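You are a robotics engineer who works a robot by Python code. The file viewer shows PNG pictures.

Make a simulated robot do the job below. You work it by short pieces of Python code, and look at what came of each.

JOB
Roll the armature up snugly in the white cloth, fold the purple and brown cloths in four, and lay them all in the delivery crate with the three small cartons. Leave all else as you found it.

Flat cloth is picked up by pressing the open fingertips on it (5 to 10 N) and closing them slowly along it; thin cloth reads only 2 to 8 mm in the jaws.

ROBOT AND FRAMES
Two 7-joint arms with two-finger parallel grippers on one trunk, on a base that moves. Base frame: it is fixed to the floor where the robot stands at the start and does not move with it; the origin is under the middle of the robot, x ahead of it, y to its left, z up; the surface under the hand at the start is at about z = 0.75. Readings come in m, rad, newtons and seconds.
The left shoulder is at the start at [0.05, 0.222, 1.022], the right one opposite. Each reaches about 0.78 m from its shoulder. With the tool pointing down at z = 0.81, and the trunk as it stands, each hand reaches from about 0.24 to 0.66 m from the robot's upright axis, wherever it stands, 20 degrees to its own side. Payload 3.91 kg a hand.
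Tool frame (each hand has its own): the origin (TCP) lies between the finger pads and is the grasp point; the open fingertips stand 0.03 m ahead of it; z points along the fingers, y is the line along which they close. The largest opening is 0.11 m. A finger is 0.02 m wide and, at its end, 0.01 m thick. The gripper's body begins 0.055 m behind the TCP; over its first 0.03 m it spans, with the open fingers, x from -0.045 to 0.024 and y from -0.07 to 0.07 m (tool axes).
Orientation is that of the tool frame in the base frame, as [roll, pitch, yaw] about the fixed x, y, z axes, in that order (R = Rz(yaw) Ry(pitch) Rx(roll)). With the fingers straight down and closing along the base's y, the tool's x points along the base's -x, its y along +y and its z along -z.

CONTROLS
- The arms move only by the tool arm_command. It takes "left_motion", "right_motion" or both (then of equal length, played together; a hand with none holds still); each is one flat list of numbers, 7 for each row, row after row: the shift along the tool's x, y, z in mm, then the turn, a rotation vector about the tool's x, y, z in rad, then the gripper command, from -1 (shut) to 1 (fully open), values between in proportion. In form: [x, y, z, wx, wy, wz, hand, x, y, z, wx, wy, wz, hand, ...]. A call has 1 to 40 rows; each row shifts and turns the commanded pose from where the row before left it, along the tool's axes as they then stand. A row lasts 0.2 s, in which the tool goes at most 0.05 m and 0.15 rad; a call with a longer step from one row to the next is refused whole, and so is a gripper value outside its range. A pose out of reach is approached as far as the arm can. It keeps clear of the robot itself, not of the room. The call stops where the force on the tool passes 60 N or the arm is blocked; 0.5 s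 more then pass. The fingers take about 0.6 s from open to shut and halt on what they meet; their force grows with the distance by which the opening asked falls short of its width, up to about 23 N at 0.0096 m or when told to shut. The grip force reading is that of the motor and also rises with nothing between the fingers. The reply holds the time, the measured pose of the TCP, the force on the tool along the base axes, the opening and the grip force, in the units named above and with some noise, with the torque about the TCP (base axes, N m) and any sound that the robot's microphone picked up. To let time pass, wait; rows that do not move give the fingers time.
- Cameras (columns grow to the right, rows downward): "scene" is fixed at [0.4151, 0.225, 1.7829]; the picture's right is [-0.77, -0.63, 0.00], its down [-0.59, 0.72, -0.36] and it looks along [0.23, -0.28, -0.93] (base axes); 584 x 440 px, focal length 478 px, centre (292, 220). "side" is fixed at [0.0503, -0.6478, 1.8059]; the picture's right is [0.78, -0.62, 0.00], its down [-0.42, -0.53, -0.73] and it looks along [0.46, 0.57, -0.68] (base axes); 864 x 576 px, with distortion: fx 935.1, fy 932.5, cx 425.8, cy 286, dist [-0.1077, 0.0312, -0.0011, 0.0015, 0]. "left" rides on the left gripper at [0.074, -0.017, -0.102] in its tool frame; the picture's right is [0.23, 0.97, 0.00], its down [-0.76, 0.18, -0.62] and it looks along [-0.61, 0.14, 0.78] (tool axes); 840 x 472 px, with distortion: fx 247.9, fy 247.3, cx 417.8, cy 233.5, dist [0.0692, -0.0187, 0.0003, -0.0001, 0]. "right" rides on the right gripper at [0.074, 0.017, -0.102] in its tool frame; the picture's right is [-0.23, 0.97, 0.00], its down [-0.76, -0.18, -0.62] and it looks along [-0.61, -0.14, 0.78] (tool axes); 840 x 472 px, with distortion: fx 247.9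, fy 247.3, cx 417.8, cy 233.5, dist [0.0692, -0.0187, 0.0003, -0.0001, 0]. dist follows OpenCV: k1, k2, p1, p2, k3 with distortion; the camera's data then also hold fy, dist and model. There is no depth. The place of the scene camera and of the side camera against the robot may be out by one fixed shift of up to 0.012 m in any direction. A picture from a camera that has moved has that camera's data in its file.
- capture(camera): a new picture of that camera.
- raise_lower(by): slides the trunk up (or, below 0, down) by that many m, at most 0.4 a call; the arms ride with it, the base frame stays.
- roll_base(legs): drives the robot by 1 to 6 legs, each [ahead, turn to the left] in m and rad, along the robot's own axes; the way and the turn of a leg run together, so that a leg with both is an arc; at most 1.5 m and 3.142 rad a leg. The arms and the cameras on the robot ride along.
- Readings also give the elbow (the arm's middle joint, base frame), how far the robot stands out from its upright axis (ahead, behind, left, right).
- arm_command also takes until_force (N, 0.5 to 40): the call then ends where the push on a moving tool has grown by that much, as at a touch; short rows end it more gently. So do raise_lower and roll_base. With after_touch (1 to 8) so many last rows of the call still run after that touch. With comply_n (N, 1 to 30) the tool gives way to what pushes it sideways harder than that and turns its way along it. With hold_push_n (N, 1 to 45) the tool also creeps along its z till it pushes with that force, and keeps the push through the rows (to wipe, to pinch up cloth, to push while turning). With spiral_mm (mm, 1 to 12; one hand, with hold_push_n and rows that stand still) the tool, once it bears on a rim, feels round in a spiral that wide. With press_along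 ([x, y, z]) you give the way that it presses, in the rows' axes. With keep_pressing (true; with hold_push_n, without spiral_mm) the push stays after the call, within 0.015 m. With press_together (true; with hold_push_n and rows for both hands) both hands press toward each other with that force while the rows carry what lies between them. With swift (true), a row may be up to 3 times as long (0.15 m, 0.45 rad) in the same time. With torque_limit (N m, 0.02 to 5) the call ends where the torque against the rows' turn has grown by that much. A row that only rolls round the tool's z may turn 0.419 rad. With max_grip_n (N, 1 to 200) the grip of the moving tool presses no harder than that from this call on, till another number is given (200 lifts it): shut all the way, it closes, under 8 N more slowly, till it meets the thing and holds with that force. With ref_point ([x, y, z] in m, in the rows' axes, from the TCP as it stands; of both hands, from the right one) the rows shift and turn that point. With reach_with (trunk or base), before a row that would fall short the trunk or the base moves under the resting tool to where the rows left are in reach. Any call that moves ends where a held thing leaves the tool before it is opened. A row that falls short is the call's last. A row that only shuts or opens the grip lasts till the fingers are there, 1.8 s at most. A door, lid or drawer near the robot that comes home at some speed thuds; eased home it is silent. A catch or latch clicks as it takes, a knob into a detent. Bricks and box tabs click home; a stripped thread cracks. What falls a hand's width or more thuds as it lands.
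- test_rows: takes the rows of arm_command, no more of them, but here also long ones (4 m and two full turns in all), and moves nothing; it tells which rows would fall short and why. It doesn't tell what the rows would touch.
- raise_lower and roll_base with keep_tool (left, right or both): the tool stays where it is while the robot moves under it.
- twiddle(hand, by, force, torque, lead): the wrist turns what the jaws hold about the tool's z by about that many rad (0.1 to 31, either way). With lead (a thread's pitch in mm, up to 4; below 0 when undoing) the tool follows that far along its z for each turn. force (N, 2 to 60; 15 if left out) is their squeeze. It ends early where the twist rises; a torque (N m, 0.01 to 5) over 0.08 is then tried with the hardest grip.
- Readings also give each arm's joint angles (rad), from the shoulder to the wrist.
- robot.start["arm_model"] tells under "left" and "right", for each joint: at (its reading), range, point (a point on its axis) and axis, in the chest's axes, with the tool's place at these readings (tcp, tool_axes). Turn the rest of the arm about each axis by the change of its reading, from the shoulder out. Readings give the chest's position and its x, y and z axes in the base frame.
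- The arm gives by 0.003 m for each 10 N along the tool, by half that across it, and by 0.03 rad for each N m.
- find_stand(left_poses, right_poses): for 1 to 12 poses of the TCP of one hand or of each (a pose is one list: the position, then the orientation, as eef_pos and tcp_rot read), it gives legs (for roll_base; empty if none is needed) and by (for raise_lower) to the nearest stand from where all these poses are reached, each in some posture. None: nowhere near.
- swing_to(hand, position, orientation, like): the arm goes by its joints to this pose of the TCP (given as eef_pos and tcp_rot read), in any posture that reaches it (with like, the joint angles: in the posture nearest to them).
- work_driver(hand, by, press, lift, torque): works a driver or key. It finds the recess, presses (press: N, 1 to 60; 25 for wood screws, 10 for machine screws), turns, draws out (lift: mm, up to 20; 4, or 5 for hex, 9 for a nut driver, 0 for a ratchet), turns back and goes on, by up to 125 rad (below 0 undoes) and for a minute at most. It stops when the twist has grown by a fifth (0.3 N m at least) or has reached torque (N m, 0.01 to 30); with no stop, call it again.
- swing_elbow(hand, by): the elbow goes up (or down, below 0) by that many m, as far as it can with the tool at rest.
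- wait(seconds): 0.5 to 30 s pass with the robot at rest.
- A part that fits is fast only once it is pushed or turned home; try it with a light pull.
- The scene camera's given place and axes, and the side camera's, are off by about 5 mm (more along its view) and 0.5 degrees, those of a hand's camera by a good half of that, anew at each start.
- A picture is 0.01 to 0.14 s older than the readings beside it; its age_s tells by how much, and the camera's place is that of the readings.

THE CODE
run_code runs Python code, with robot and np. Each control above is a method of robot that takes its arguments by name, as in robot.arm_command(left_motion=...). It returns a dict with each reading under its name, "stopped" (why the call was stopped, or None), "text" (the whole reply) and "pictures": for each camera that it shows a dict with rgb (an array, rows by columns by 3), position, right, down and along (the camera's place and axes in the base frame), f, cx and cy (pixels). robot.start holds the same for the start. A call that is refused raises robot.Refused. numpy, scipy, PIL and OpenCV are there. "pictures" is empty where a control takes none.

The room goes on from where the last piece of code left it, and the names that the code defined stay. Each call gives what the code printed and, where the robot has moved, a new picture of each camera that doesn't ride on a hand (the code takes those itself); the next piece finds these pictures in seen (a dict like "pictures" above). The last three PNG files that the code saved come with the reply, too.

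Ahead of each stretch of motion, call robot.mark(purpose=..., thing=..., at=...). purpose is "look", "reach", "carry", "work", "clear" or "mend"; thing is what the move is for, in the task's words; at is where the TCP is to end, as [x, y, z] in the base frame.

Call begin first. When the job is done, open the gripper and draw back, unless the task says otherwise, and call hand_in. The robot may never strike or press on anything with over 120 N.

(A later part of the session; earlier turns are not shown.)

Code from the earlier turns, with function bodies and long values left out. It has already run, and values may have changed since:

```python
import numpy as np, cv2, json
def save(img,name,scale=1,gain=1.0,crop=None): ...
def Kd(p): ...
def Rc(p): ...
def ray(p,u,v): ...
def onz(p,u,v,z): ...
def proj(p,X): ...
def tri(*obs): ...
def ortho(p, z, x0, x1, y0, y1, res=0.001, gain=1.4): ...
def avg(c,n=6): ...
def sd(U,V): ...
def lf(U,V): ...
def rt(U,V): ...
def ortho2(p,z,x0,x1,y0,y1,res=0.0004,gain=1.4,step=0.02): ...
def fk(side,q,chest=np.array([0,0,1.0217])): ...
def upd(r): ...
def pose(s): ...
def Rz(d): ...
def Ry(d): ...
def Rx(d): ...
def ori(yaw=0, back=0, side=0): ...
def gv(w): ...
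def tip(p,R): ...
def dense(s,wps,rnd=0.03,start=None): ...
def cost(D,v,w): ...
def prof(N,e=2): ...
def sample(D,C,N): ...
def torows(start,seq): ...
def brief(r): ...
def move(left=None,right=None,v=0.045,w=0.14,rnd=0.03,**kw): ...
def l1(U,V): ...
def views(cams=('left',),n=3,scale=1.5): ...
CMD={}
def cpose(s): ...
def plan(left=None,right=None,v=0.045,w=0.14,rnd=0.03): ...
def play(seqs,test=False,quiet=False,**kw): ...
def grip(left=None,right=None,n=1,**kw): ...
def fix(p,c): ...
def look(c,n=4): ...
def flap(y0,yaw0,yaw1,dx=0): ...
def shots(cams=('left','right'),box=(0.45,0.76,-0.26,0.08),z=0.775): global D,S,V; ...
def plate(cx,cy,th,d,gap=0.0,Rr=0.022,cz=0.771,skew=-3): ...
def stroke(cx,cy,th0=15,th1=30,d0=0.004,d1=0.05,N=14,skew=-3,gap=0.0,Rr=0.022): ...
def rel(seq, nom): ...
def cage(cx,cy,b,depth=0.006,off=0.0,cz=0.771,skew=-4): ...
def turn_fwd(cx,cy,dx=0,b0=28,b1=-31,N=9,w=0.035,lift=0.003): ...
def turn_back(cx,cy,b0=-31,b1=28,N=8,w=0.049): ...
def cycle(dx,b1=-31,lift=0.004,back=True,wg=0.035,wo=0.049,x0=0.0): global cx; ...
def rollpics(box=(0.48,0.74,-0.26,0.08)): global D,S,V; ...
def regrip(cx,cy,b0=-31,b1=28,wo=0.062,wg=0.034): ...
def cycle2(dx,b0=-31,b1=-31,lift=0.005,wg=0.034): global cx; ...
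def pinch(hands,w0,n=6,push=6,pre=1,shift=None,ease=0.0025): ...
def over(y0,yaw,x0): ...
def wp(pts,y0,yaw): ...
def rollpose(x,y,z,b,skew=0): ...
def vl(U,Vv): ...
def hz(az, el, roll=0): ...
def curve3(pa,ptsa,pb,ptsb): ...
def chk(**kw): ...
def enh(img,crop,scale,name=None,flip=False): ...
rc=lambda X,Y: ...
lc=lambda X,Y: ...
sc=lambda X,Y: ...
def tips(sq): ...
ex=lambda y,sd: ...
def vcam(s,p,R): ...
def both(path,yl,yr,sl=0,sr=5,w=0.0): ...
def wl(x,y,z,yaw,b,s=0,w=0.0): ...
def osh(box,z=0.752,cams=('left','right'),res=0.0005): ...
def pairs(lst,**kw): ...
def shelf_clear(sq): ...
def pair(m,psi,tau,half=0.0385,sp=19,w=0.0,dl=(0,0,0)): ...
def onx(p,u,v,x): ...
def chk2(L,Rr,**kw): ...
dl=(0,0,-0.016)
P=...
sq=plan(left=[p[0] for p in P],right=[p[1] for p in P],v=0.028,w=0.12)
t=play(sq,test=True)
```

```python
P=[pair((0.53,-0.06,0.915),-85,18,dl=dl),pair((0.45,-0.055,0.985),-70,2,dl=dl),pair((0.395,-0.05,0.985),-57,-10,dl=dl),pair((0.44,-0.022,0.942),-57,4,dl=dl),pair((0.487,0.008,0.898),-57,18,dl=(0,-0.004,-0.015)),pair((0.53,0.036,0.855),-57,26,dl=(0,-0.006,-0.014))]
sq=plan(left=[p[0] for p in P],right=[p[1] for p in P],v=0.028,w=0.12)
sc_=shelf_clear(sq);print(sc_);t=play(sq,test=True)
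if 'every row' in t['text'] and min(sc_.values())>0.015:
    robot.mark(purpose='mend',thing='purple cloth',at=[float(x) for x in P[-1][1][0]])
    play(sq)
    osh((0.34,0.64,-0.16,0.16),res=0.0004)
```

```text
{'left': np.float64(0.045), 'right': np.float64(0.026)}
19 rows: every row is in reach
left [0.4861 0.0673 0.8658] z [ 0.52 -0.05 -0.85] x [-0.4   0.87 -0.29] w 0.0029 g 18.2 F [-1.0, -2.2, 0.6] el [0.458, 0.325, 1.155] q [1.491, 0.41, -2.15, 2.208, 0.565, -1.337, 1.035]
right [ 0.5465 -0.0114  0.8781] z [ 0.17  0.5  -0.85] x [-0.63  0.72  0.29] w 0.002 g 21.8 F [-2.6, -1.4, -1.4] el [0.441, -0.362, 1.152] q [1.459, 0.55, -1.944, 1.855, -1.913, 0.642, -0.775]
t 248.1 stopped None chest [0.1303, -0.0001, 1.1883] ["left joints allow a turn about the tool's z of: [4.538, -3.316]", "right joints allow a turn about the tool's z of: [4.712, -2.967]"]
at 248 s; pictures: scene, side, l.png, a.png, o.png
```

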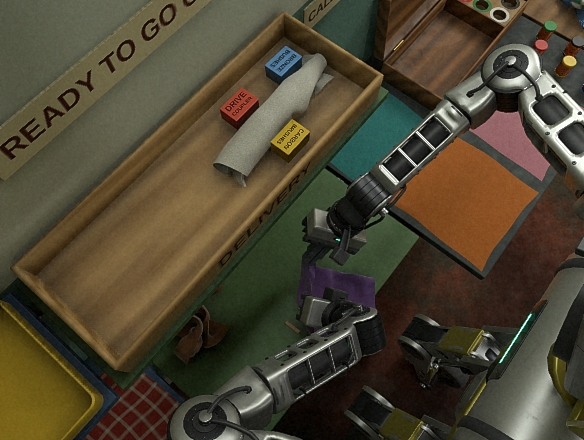

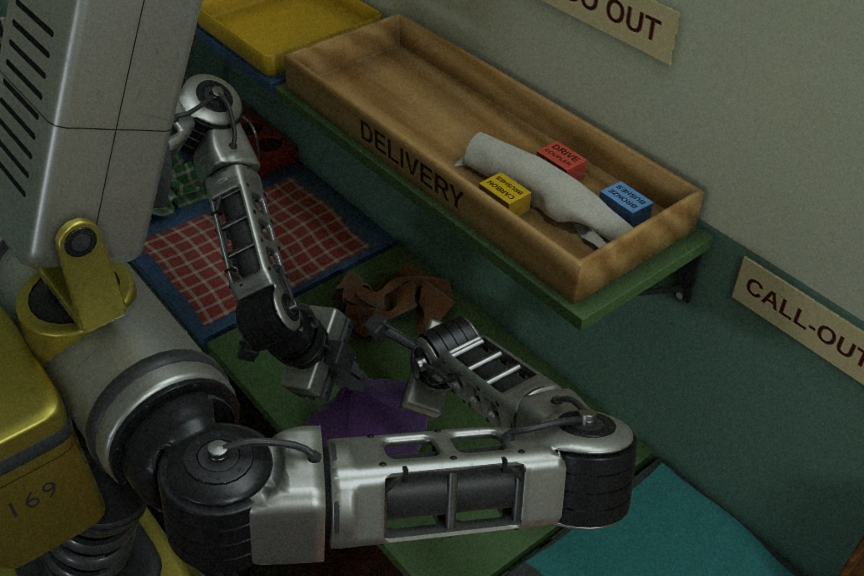

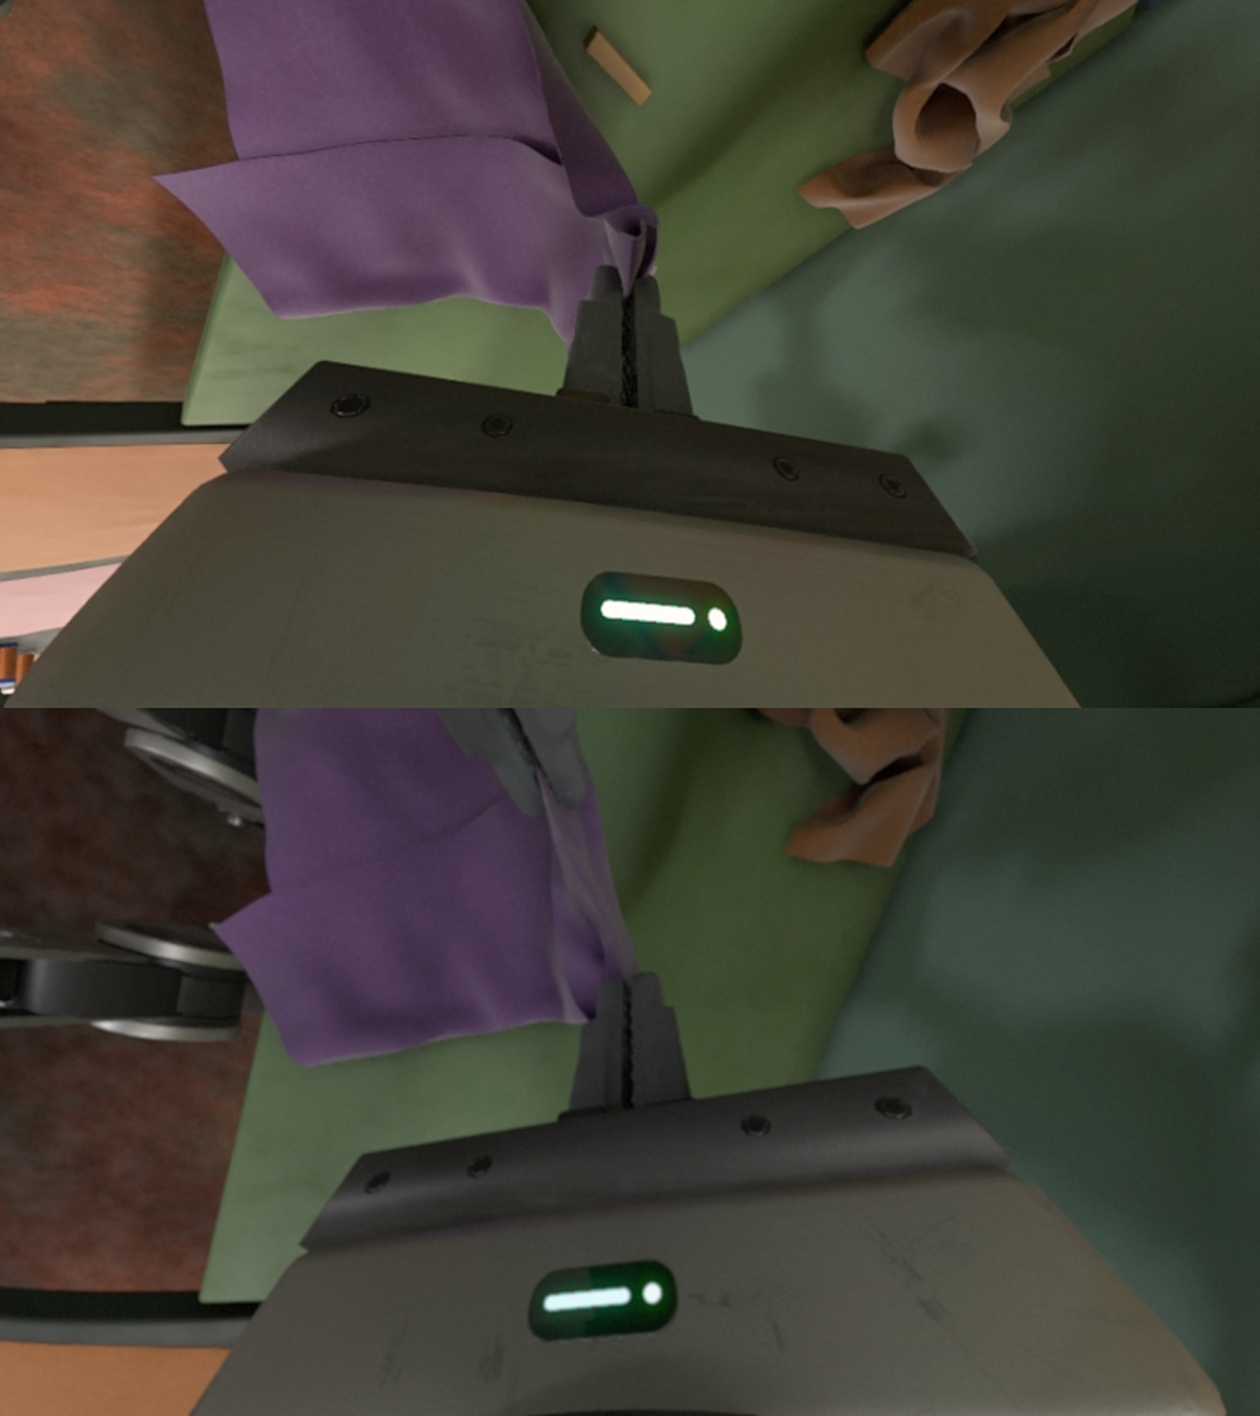

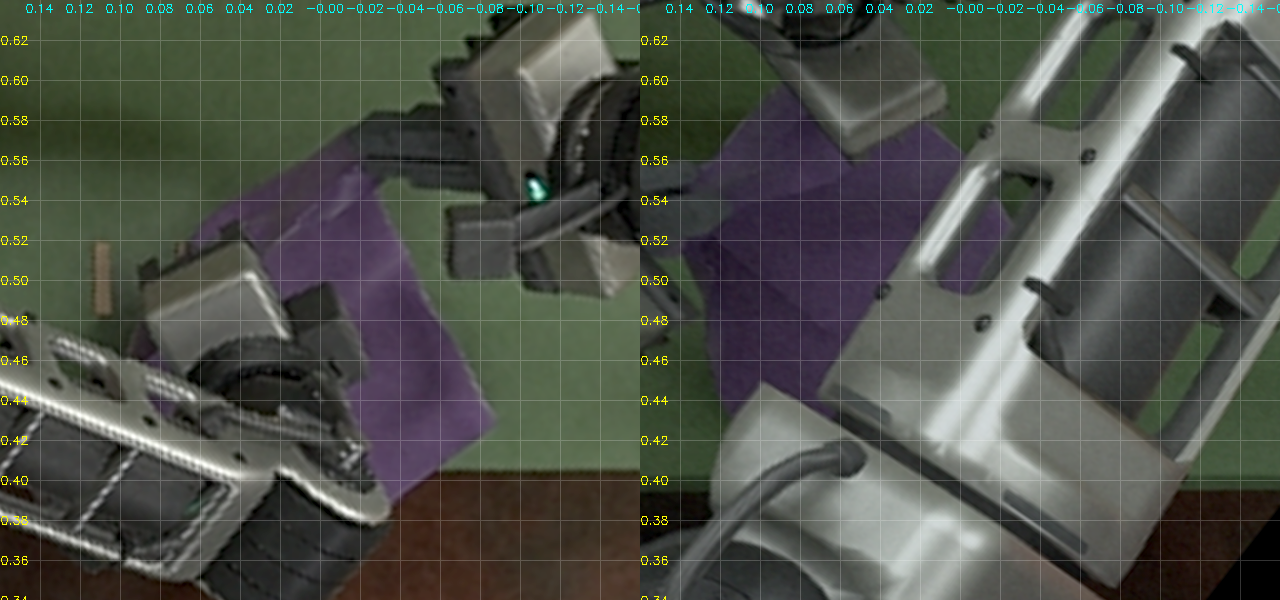

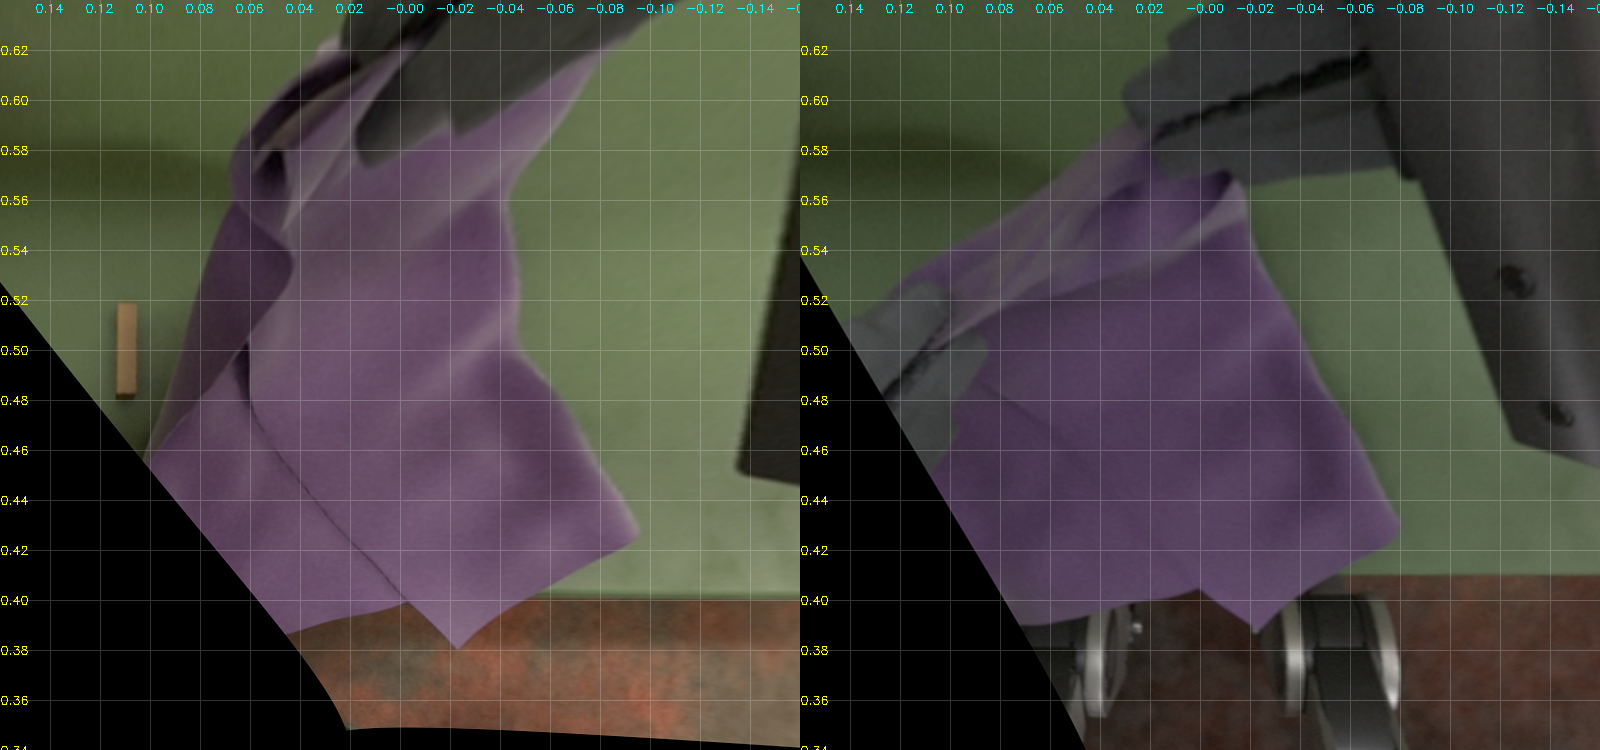

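```python
P=[pair((0.562,0.057,0.808),-57,18,dl=(0,-0.012,-0.009)),pair((0.586,0.072,0.764),-57,10,dl=(0,-0.016,0))]
sq=plan(left=[p[0] for p in P],right=[p[1] for p in P],v=0.022)
P2=[pair((0.587,0.073,0.762),-57,10,dl=(0,-0.016,0),w=0.012),pair((0.594,0.077,0.762),-57,10,dl=(0,-0.016,0),w=0.024),pair((0.606,0.085,0.762),-57,11,dl=(0,-0.014,0),w=0.028),pair((0.622,0.095,0.763),-57,13,dl=(0,-0.008,0),w=0.028),pair((0.634,0.103,0.770),-57,15,dl=(0,-0.004,0),w=0.028),pair((0.634,0.10,0.79),-57,17,w=0.03)]
sq2={'left':[p[0] for p in P2],'right':[p[1] for p in P2]}
t=play({s:sq[s]+sq2[s] for s in sq},test=True);print(shelf_clear(sq),shelf_clear(sq2))
if 'every row' in t['text']:
    robot.mark(purpose='mend',thing='purple cloth',at=[float(x) for x in P[-1][1][0]])
    play(sq,quiet=True)
    robot.mark(purpose='clear',thing='purple cloth',at=[float(x) for x in P2[-1][1][0]])
    play(sq2,quiet=True)
    La=[wl(0.53,0.07,0.83,-30,10,0,0.04),wl(0.425,-0.015,0.82,-8,0,0,0.04)]
    Ra=[wl(0.60,-0.03,0.83,-65,12,15,0.036),wl(0.53,-0.16,0.85,-70,10,8,0.036)]
    sq=plan(left=La,right=Ra,v=0.04);t=play(sq,test=True);print(shelf_clear(sq))
    if 'every row' in t['text']:
        robot.mark(purpose='reach',thing='purple cloth',at=[float(x) for x in La[-1][0]])
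        play(sq)
    osh((0.34,0.68,-0.16,0.18),res=0.00045)
```

```text
14 rows: every row is in reach
{'left': np.float64(0.123), 'right': np.float64(0.045)} {'left': np.float64(0.087), 'right': np.float64(0.076)}
10 rows: every row is in reach
{'left': np.float64(0.06), 'right': np.float64(0.03)}
left [ 0.4233 -0.0149  0.8499] z [-0. -0. -1.] x [-0.99  0.13  0.  ] w 0.0389 g 0.0 F [-1.4, 1.2, -0.2] el [0.465, 0.262, 1.111] q [1.323, 0.199, -1.859, 1.911, 1.222, -1.344, 1.653]
right [ 0.5245 -0.1642  0.8776] z [ 0.17  0.13 -0.98] x [-0.34  0.94  0.07] w 0.0368 g 0.0 F [0.7, -0.4, -2.5] el [0.4, -0.423, 1.206] q [1.702, 0.794, -2.19, 2.054, -1.909, 0.89, -0.538]
t 254.8 stopped None chest [0.1304, 0.0, 1.1888] ["left joints allow a turn about the tool's z of: [4.712, -1.745]", "right joints allow a turn about the tool's z of: [3.665, -2.618]"]
at 255 s; pictures: scene, side, l.png, a.png, o.png
```

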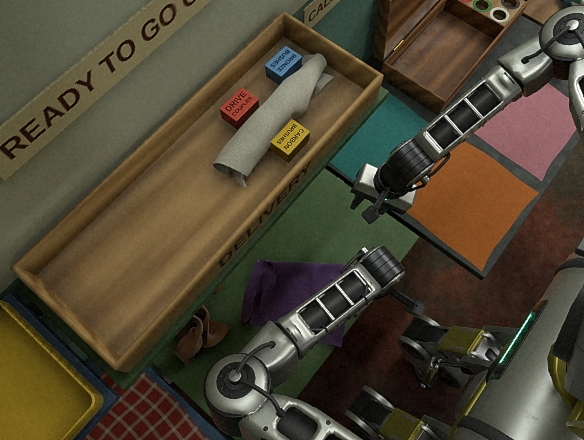

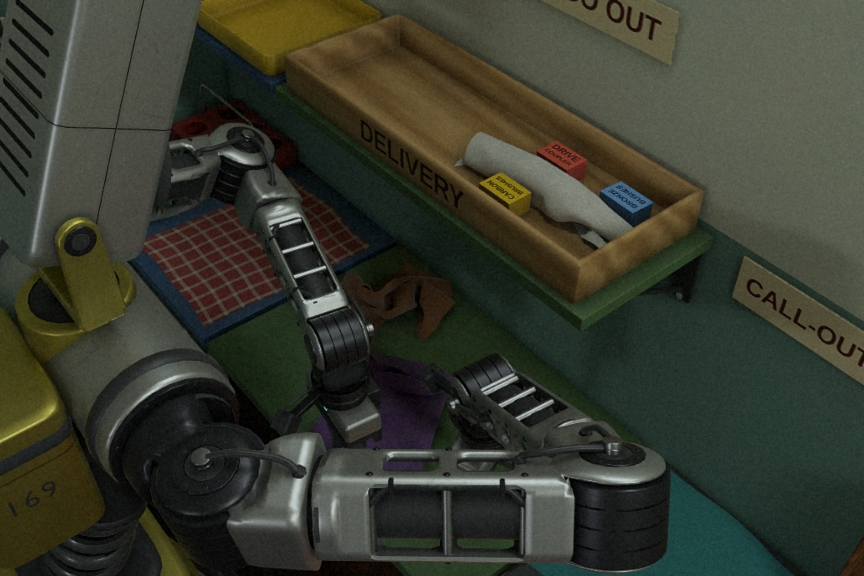

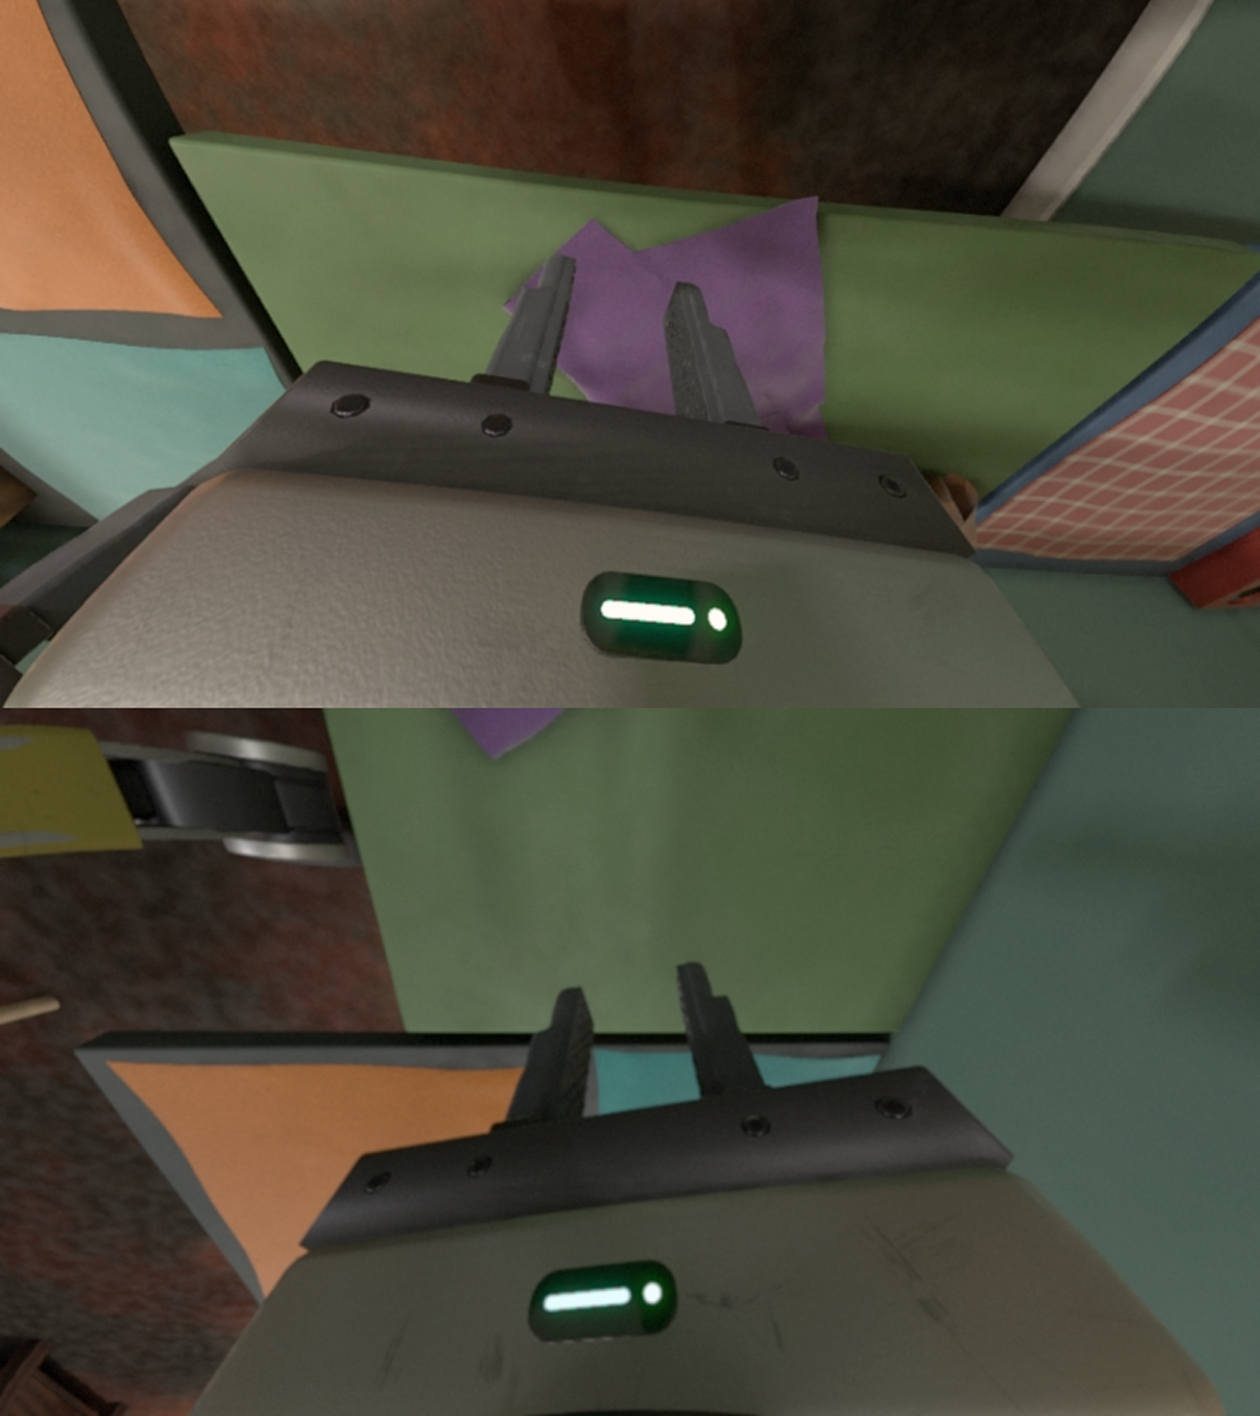

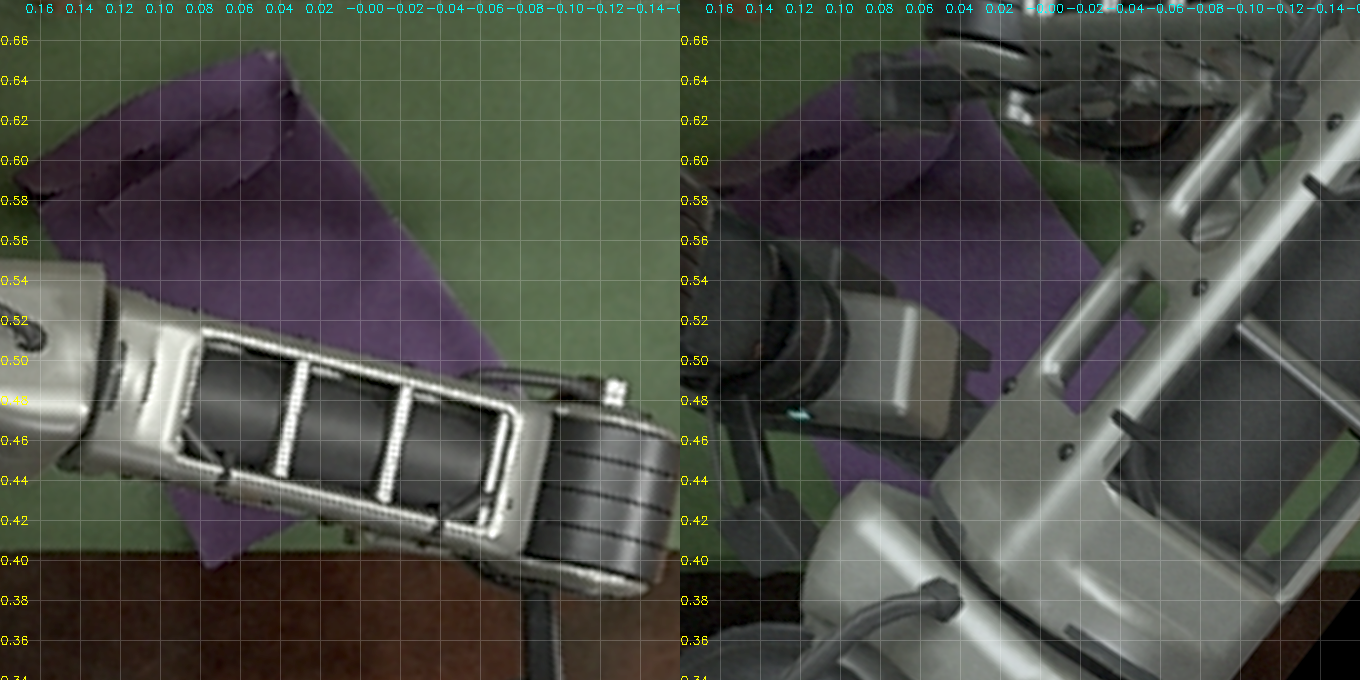

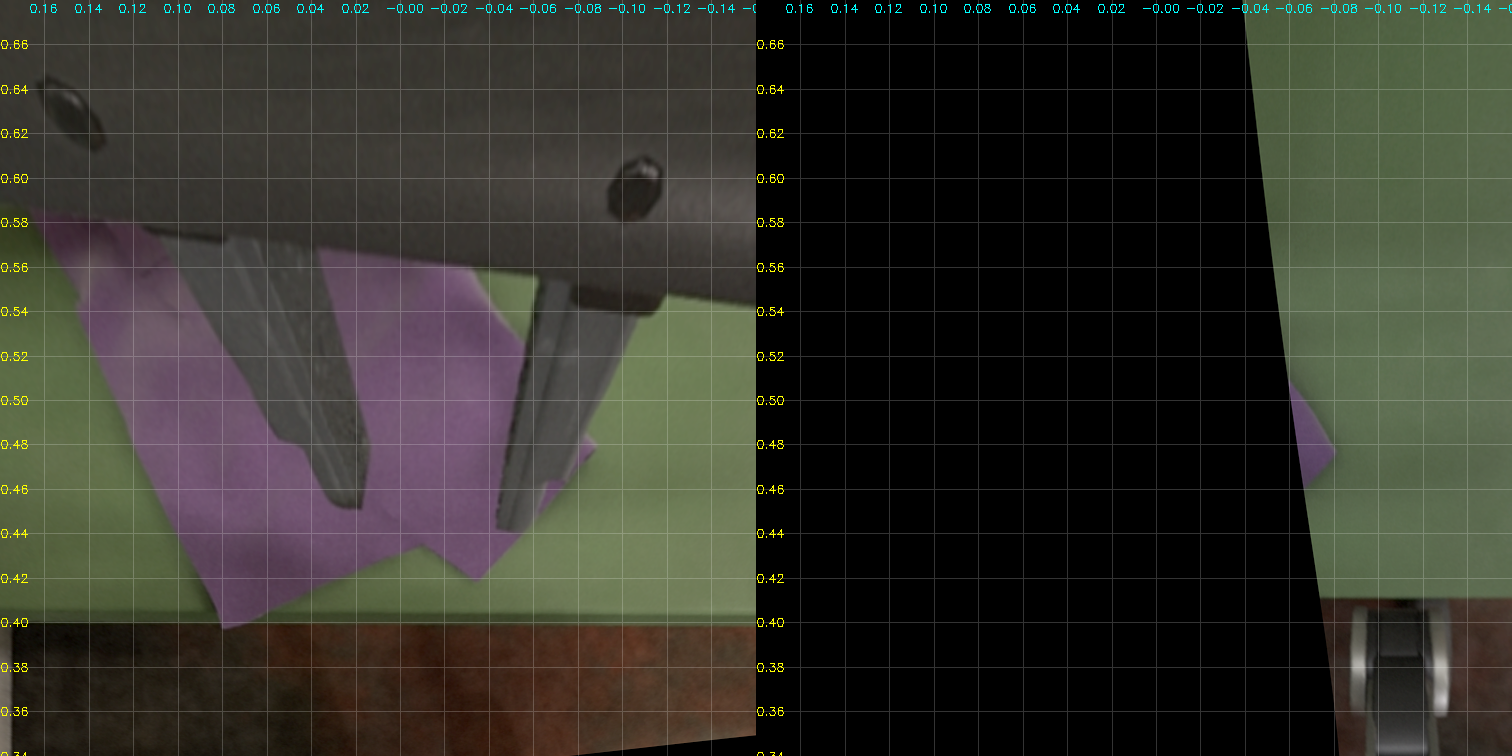

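```python
La=[wl(0.445,0.055,0.795,-12,0,0,0.03),wl(0.452,0.070,0.756,-14,0,0,0.03)]
Ra=[wl(0.48,-0.12,0.82,-35,5,8,0.04)]
sq=plan(left=La,right=Ra,v=0.03);t=play(sq,test=True)
if 'every row' in t['text']:
    robot.mark(purpose='mend',thing='purple cloth',at=[0.424,0.07,0.782])
    play(sq,quiet=True)
    p,R=cpose('left')
    play({'left':[(p,R,0.03)]+[(p+np.array([-0.027,0,0])*(i+1)/4,R,0.03) for i in range(4)]},hold_push_n=4)
    osh((0.34,0.68,-0.16,0.18),res=0.00045)
```

```text
7 rows: every row is in reach
left [0.4237 0.0695 0.7815] z [ 0.  0. -1.] x [-0.97  0.24 -0.  ] w 0.0281 g 0.0 F [0.4, -0.8, 3.2] el [0.439, 0.332, 1.09] q [1.234, 0.438, -2.009, 1.955, 1.031, -1.187, 1.454]
right [ 0.4768 -0.124   0.8471] z [ 0.09  0.13 -0.99] x [-0.81  0.58  0.  ] w 0.04 g 0.0 F [-0.4, -2.8, -1.6] el [0.426, -0.392, 1.187] q [1.611, 0.661, -2.204, 2.094, -1.981, 0.895, -0.953]
t 258.4 stopped None chest [0.1302, -0.0001, 1.1892] ["left joints allow a turn about the tool's z of: [4.712, -2.618]"]
at 258 s; pictures: scene, side, l.png, a.png, o.png
```

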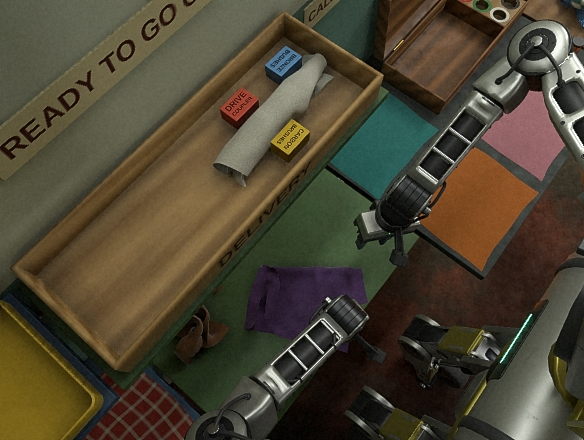

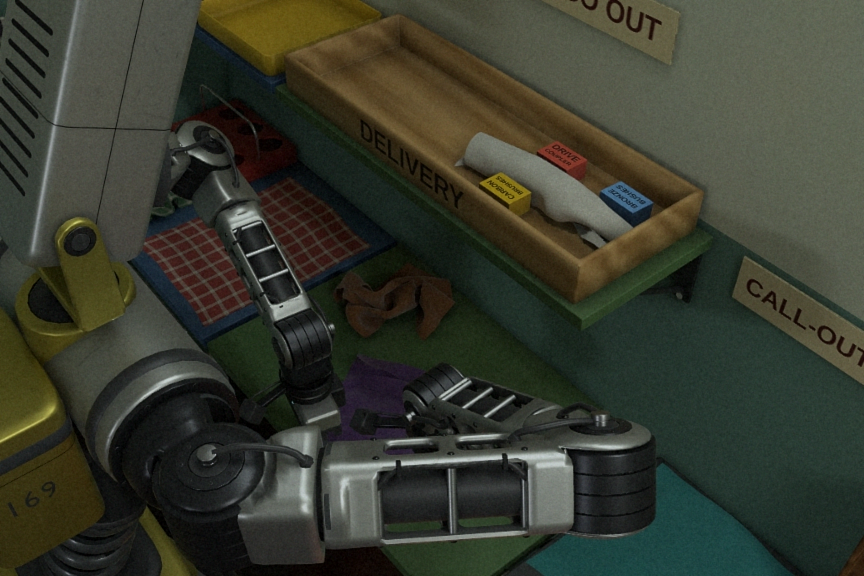

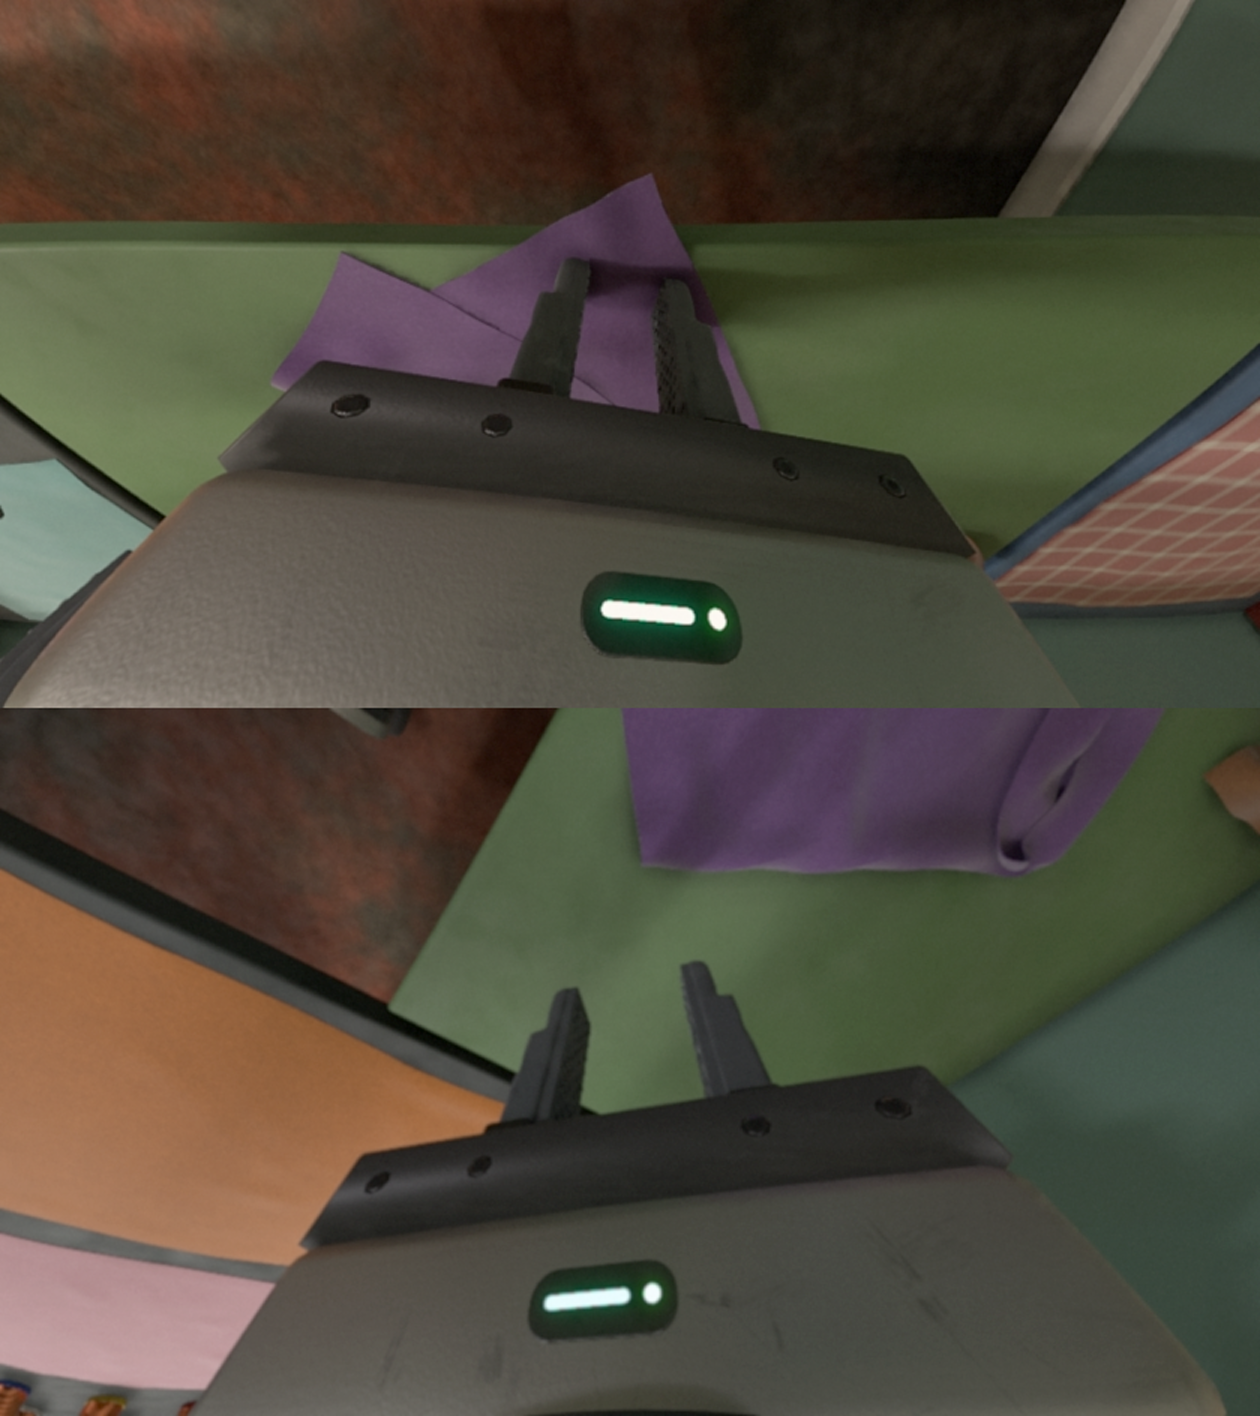

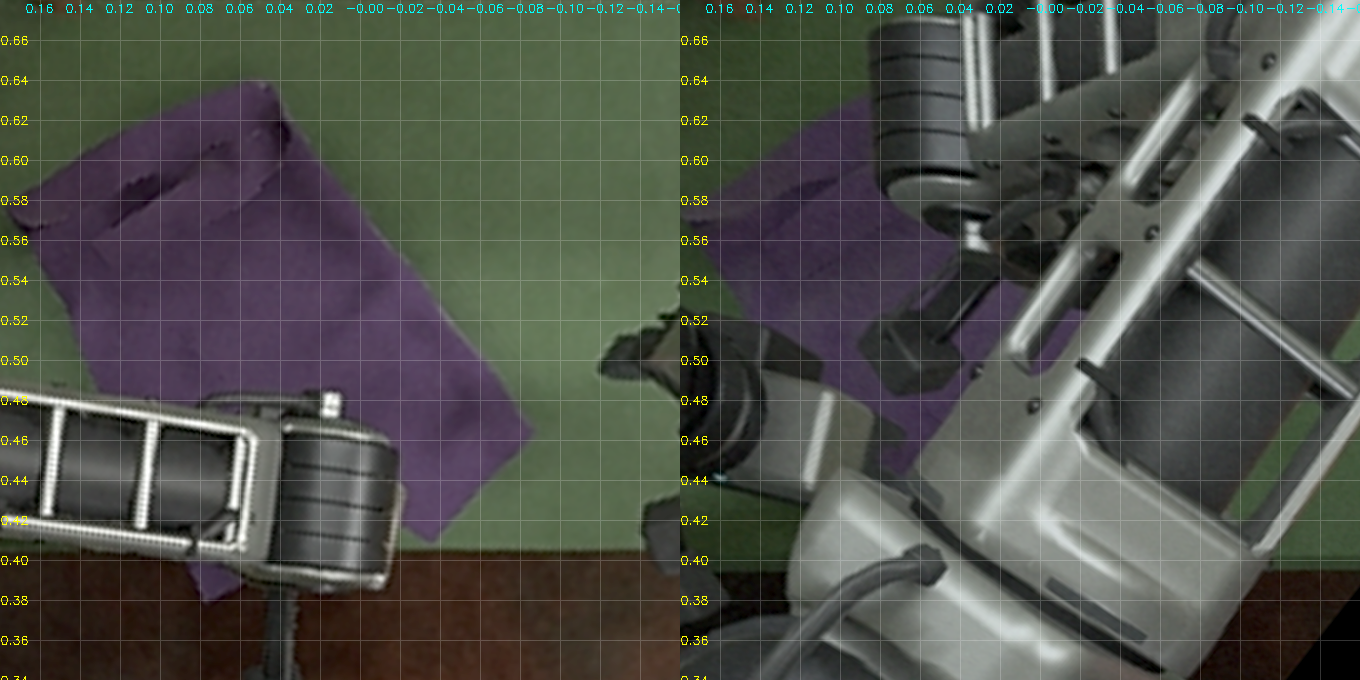

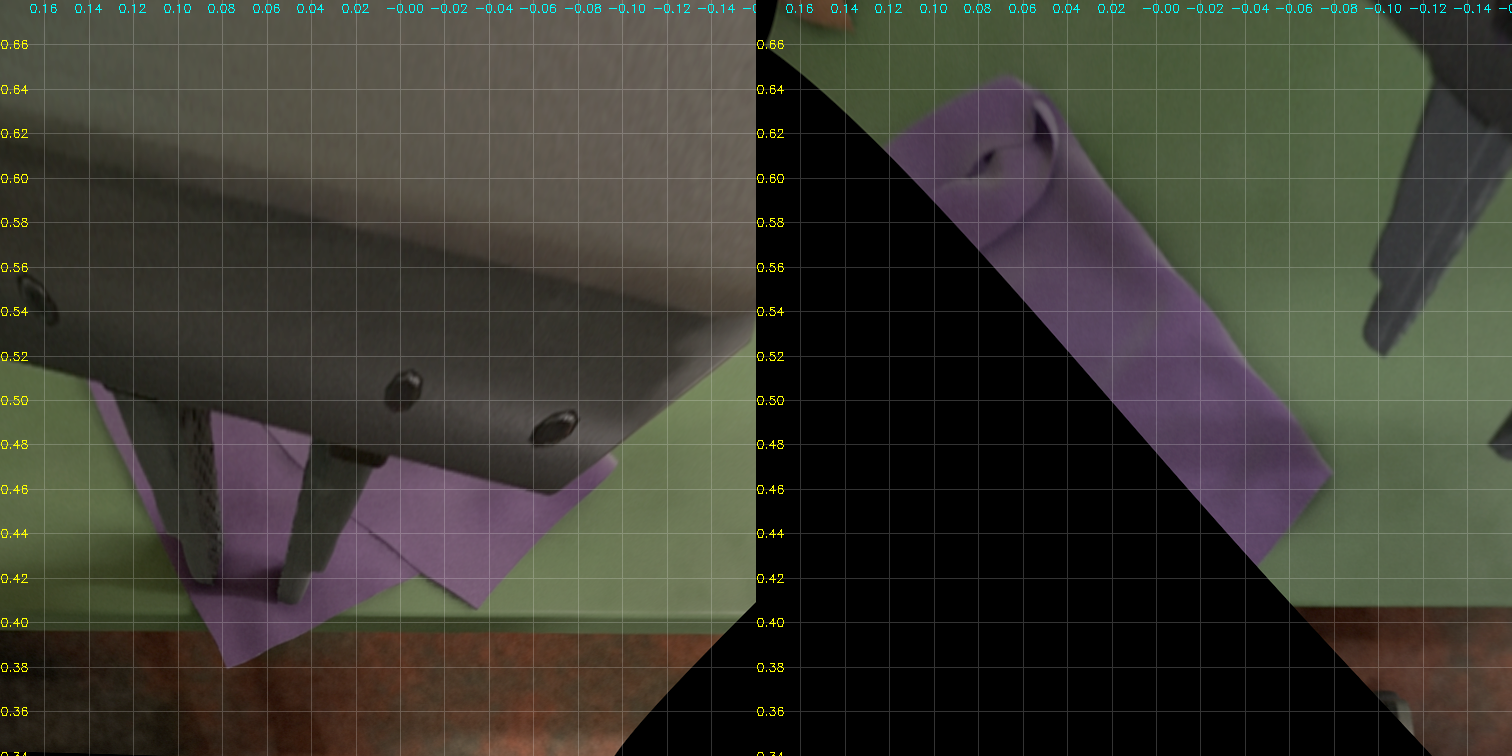

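```python
def hc(az,el): return Rz(az)@ori(-90,90-el)
def wt(p,R,w): return (tip(p,R),R,w)
def hand_pts(p,R,w=0.04):
    a=[((0,0,-0.19),0.055),((0,0,-0.14),0.045),((0.08,0.017,-0.105),0.022),((0.08,-0.017,-0.105),0.022)]+[((x,y,z),0.002) for x in(-0.045,0.024) for y in(-0.07,0.07) for z in(-0.055,-0.11)]
    return [(p+R@np.array(c),r) for c,r in a]
def box_clear(sq,lo,hi):
    lo=np.array(lo);hi=np.array(hi)
    return {s:round(float(min(np.linalg.norm(np.maximum(np.maximum(lo-c,c-hi),0))-r for p,R,w in q for c,r in hand_pts(p,R))),3) for s,q in sq.items()}
bench_clear=lambda sq:box_clear(sq,(0.402,-1,0.70),(0.8,1,0.752))
CMD.pop('left',None)
La=[wl(0.424,0.072,0.775,-16,0,0,0.03),wt((0.39,0.12,0.80),Rz(-25)@ori(-60,35),0.04),wt((0.36,0.125,0.775),hc(-48,20),0.044),wt((0.352,0.115,0.750),hc(-50,8),0.044)]
Ra=[wl(0.462,-0.085,0.81,-20,3,4,0.036),wl(0.445,-0.036,0.785,2,0,0,0.034),wl(0.443,-0.030,0.754,7,0,0,0.034)]
sq=plan(left=La,right=Ra,v=0.035,rnd=0.015);t=play(sq,test=True);print(bench_clear(sq))
Rc2=hc(-50,8)
print(chk(left=La+[wt((0.397,0.066,0.750),Rc2,0.044)]))
```

```text
21 rows: left hand would fall short: row 19, 20, 21 (row 19: the arm would meet the robot's body; short by 0.004 m and 0.035 rad; the last pose is in reach with the trunk moved by -0.1 m; with reach_with the robot looks for a place from which the rows are in reach)
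{'left': 0.054, 'right': 0.085}
22 rows: left hand would fall short: row 19, 20, 21, 22 (row 19: the arm would meet the robot's body; short by 0.007 m and 0.052 rad; another posture of the arm reaches the last pose; with reach_with the robot looks for a place from which the rows are in reach)
at 258 s; pictures: scene, side
```

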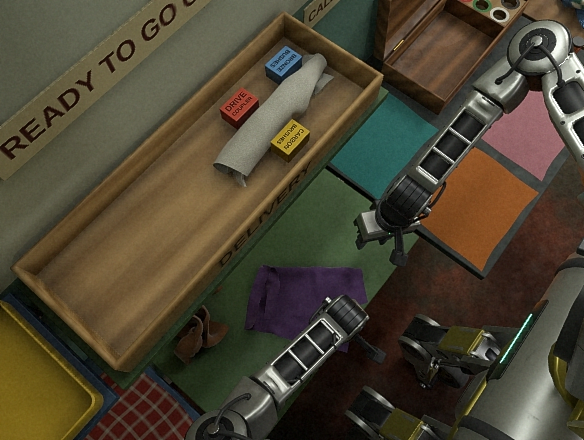

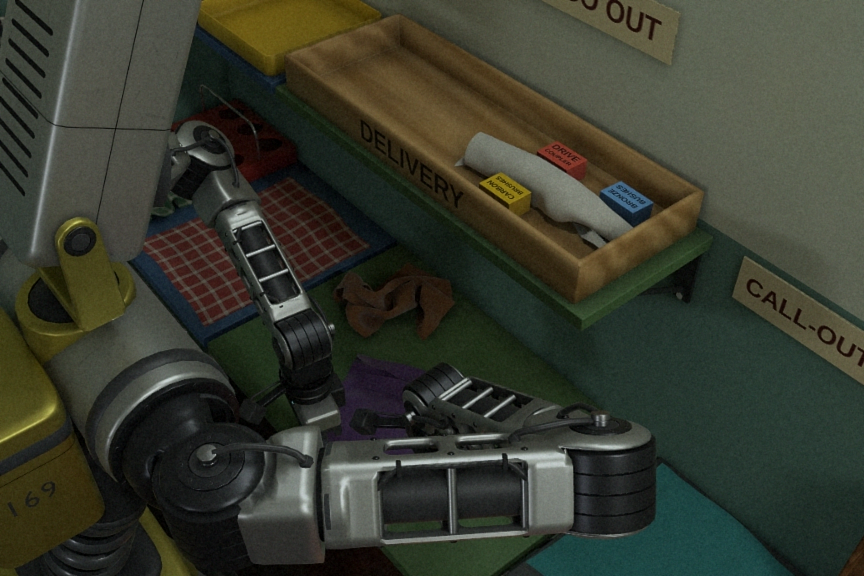

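```python
for az,el in[(-55,10),(-58,10),(-55,15),(-60,15),(-63,12),(-52,20)]:
    Rf=hc(az,el);f=np.array([0.394,0.064,0.750]);d=Rf[:,2].copy();d[2]=0
    La=[wl(0.424,0.072,0.775,-16,0,0,0.03),wt((0.40,0.12,0.80),Rz(-28)@ori(-60,35),0.04),wt(f-0.06*d+[0,0,0.02],hc(az,el+12),0.044),wt(f-0.05*d,Rf,0.044)]
    sq=plan(left=La+[wt(f,Rf,0.044)])
    print(az,el,bench_clear(sq),chk(left=La+[wt(f,Rf,0.044)])[:150])
```

```text
-55 10 {'left': -0.001} 22 rows: left hand would fall short: row 20 (row 20: the arm would meet the robot's body; short by 0.019 m and 0.122 rad; another posture of the arm r
-58 10 {'left': -0.009} 23 rows: every row is in reach
-55 15 {'left': 0.004} 22 rows: left hand would fall short: row 20 (row 20: the arm would meet the robot's body; short by 0.011 m and 0.07 rad; another posture of the arm re
-60 15 {'left': -0.004} 22 rows: every row is in reach
-63 12 {'left': -0.013} 23 rows: every row is in reach
-52 20 {'left': 0.017} 21 rows: left hand would fall short: row 19 (row 19: the arm would meet the robot's body; short by 0.005 m and 0.035 rad; another posture of the arm r
at 258 s; pictures: scene, side
```

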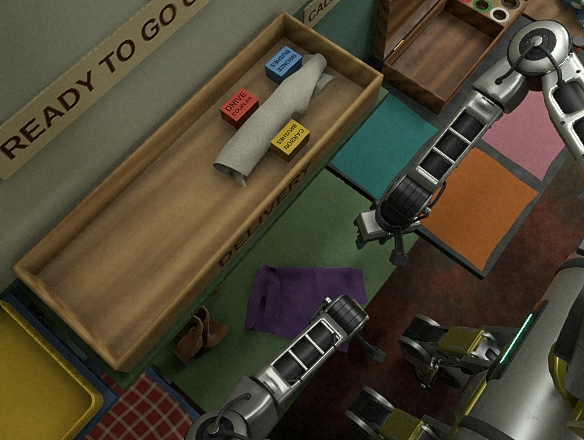

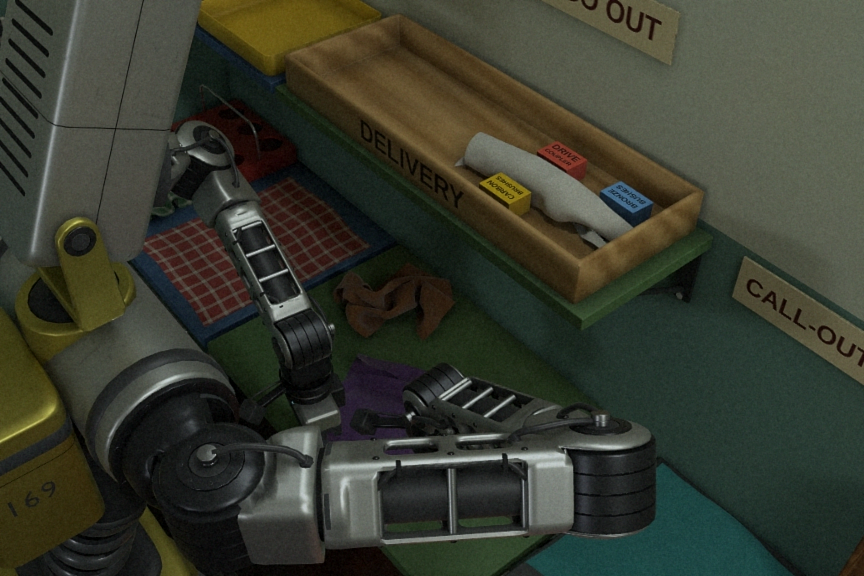

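```python
Rf=hc(-51,18);f=np.array([0.394,0.064,0.750])
La=[wl(0.424,0.072,0.775,-16,0,0,0.03),wt((0.405,0.13,0.80),Rz(-26)@ori(-60,35),0.04),wt((0.382,0.15,0.765),hc(-51,24),0.044),wt((0.378,0.135,0.752),Rf,0.044)]
sq=plan(left=La+[wt(f,Rf,0.044)]);print(bench_clear(sq),chk(left=La+[wt(f,Rf,0.044)])[:200])
sq=plan(left=La,right=Ra,v=0.035,rnd=0.015);t=play(sq,test=True);print(bench_clear(sq))
if 'every row' in t['text']:
    robot.mark(purpose='mend',thing='purple cloth',at=[float(x) for x in Ra[-1][0]])
    play(sq)
    pinch(('right',),0.034)
    osh((0.34,0.60,-0.12,0.14),res=0.00035)
```

```text
{'left': 0.016} 22 rows: left hand would fall short: row 21, 22 (row 21: the arm would meet the robot's body; short by 0.029 m and 0.0 rad; the last pose is in reach with the trunk moved by -0.05 m; with reach_with t
20 rows: every row is in reach
{'left': 0.031, 'right': 0.085}
left [0.3588 0.1574 0.7588] z [ 0.6  -0.74 -0.31] x [ 0.78  0.63 -0.  ] w 0.0429 g 0.1 F [0.3, 2.0, -1.2] el [0.272, 0.469, 1.048] q [0.651, 1.03, -2.18, 1.852, -1.768, -0.878, 0.874]
right [ 0.4432 -0.0302  0.782 ] z [-0. -0. -1.] x [-0.99 -0.11  0.  ] w 0.0339 g 0.1 F [0.7, -0.5, -0.5] el [0.474, -0.2549, 1.149] q [1.482, 0.164, -2.255, 1.817, -1.869, 0.929, -1.475]
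t 262.9 stopped None chest [0.1302, -0.0001, 1.1881] ["left joints allow a turn about the tool's z of: [1.745, -0.175]", "right joints allow a turn about the tool's z of: [5.236, -1.571]"]
left [0.359  0.1577 0.759 ] z [ 0.6  -0.74 -0.31] x [ 0.78  0.63 -0.  ] w 0.0429 g 0.0 F [0.3, 2.0, -1.3] el [0.272, 0.469, 1.048] q [0.651, 1.031, -2.18, 1.854, -1.765, -0.874, 0.873]
right [ 0.4434 -0.0296  0.7817] z [-0. -0. -1.] x [-0.99 -0.12  0.  ] w 0.0 g 10.1 F [0.2, 0.2, 5.8] el [0.474, -0.2549, 1.149] q [1.482, 0.164, -2.253, 1.817, -1.873, 0.929, -1.475]
t 269.8 stopped None chest [0.1301, 0.0001, 1.1881] ["right joints allow a turn about the tool's z of: [5.236, -1.571]"]
left [0.3591 0.1576 0.7591] z [ 0.6  -0.74 -0.31] x [ 0.78  0.63 -0.  ] w 0.0429 g 0.1 F [0.3, 1.9, -1.2] el [0.272, 0.469, 1.049] q [0.651, 1.031, -2.18, 1.855, -1.765, -0.874, 0.873]
right [ 0.4434 -0.0301  0.7819] z [-0. -0. -1.] x [-0.99 -0.12  0.  ] w 0.0 g 10.1 F [0.1, 1.1, 1.0] el [0.474, -0.256, 1.149] q [1.482, 0.164, -2.253, 1.817, -1.871, 0.93, -1.475]
t 270.7 stopped None chest [0.1303, 0.0001, 1.188] ["right joints allow a turn about the tool's z of: [5.236, -1.571]"]
at 271 s; pictures: scene, side, l.png, a.png, o.png
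```

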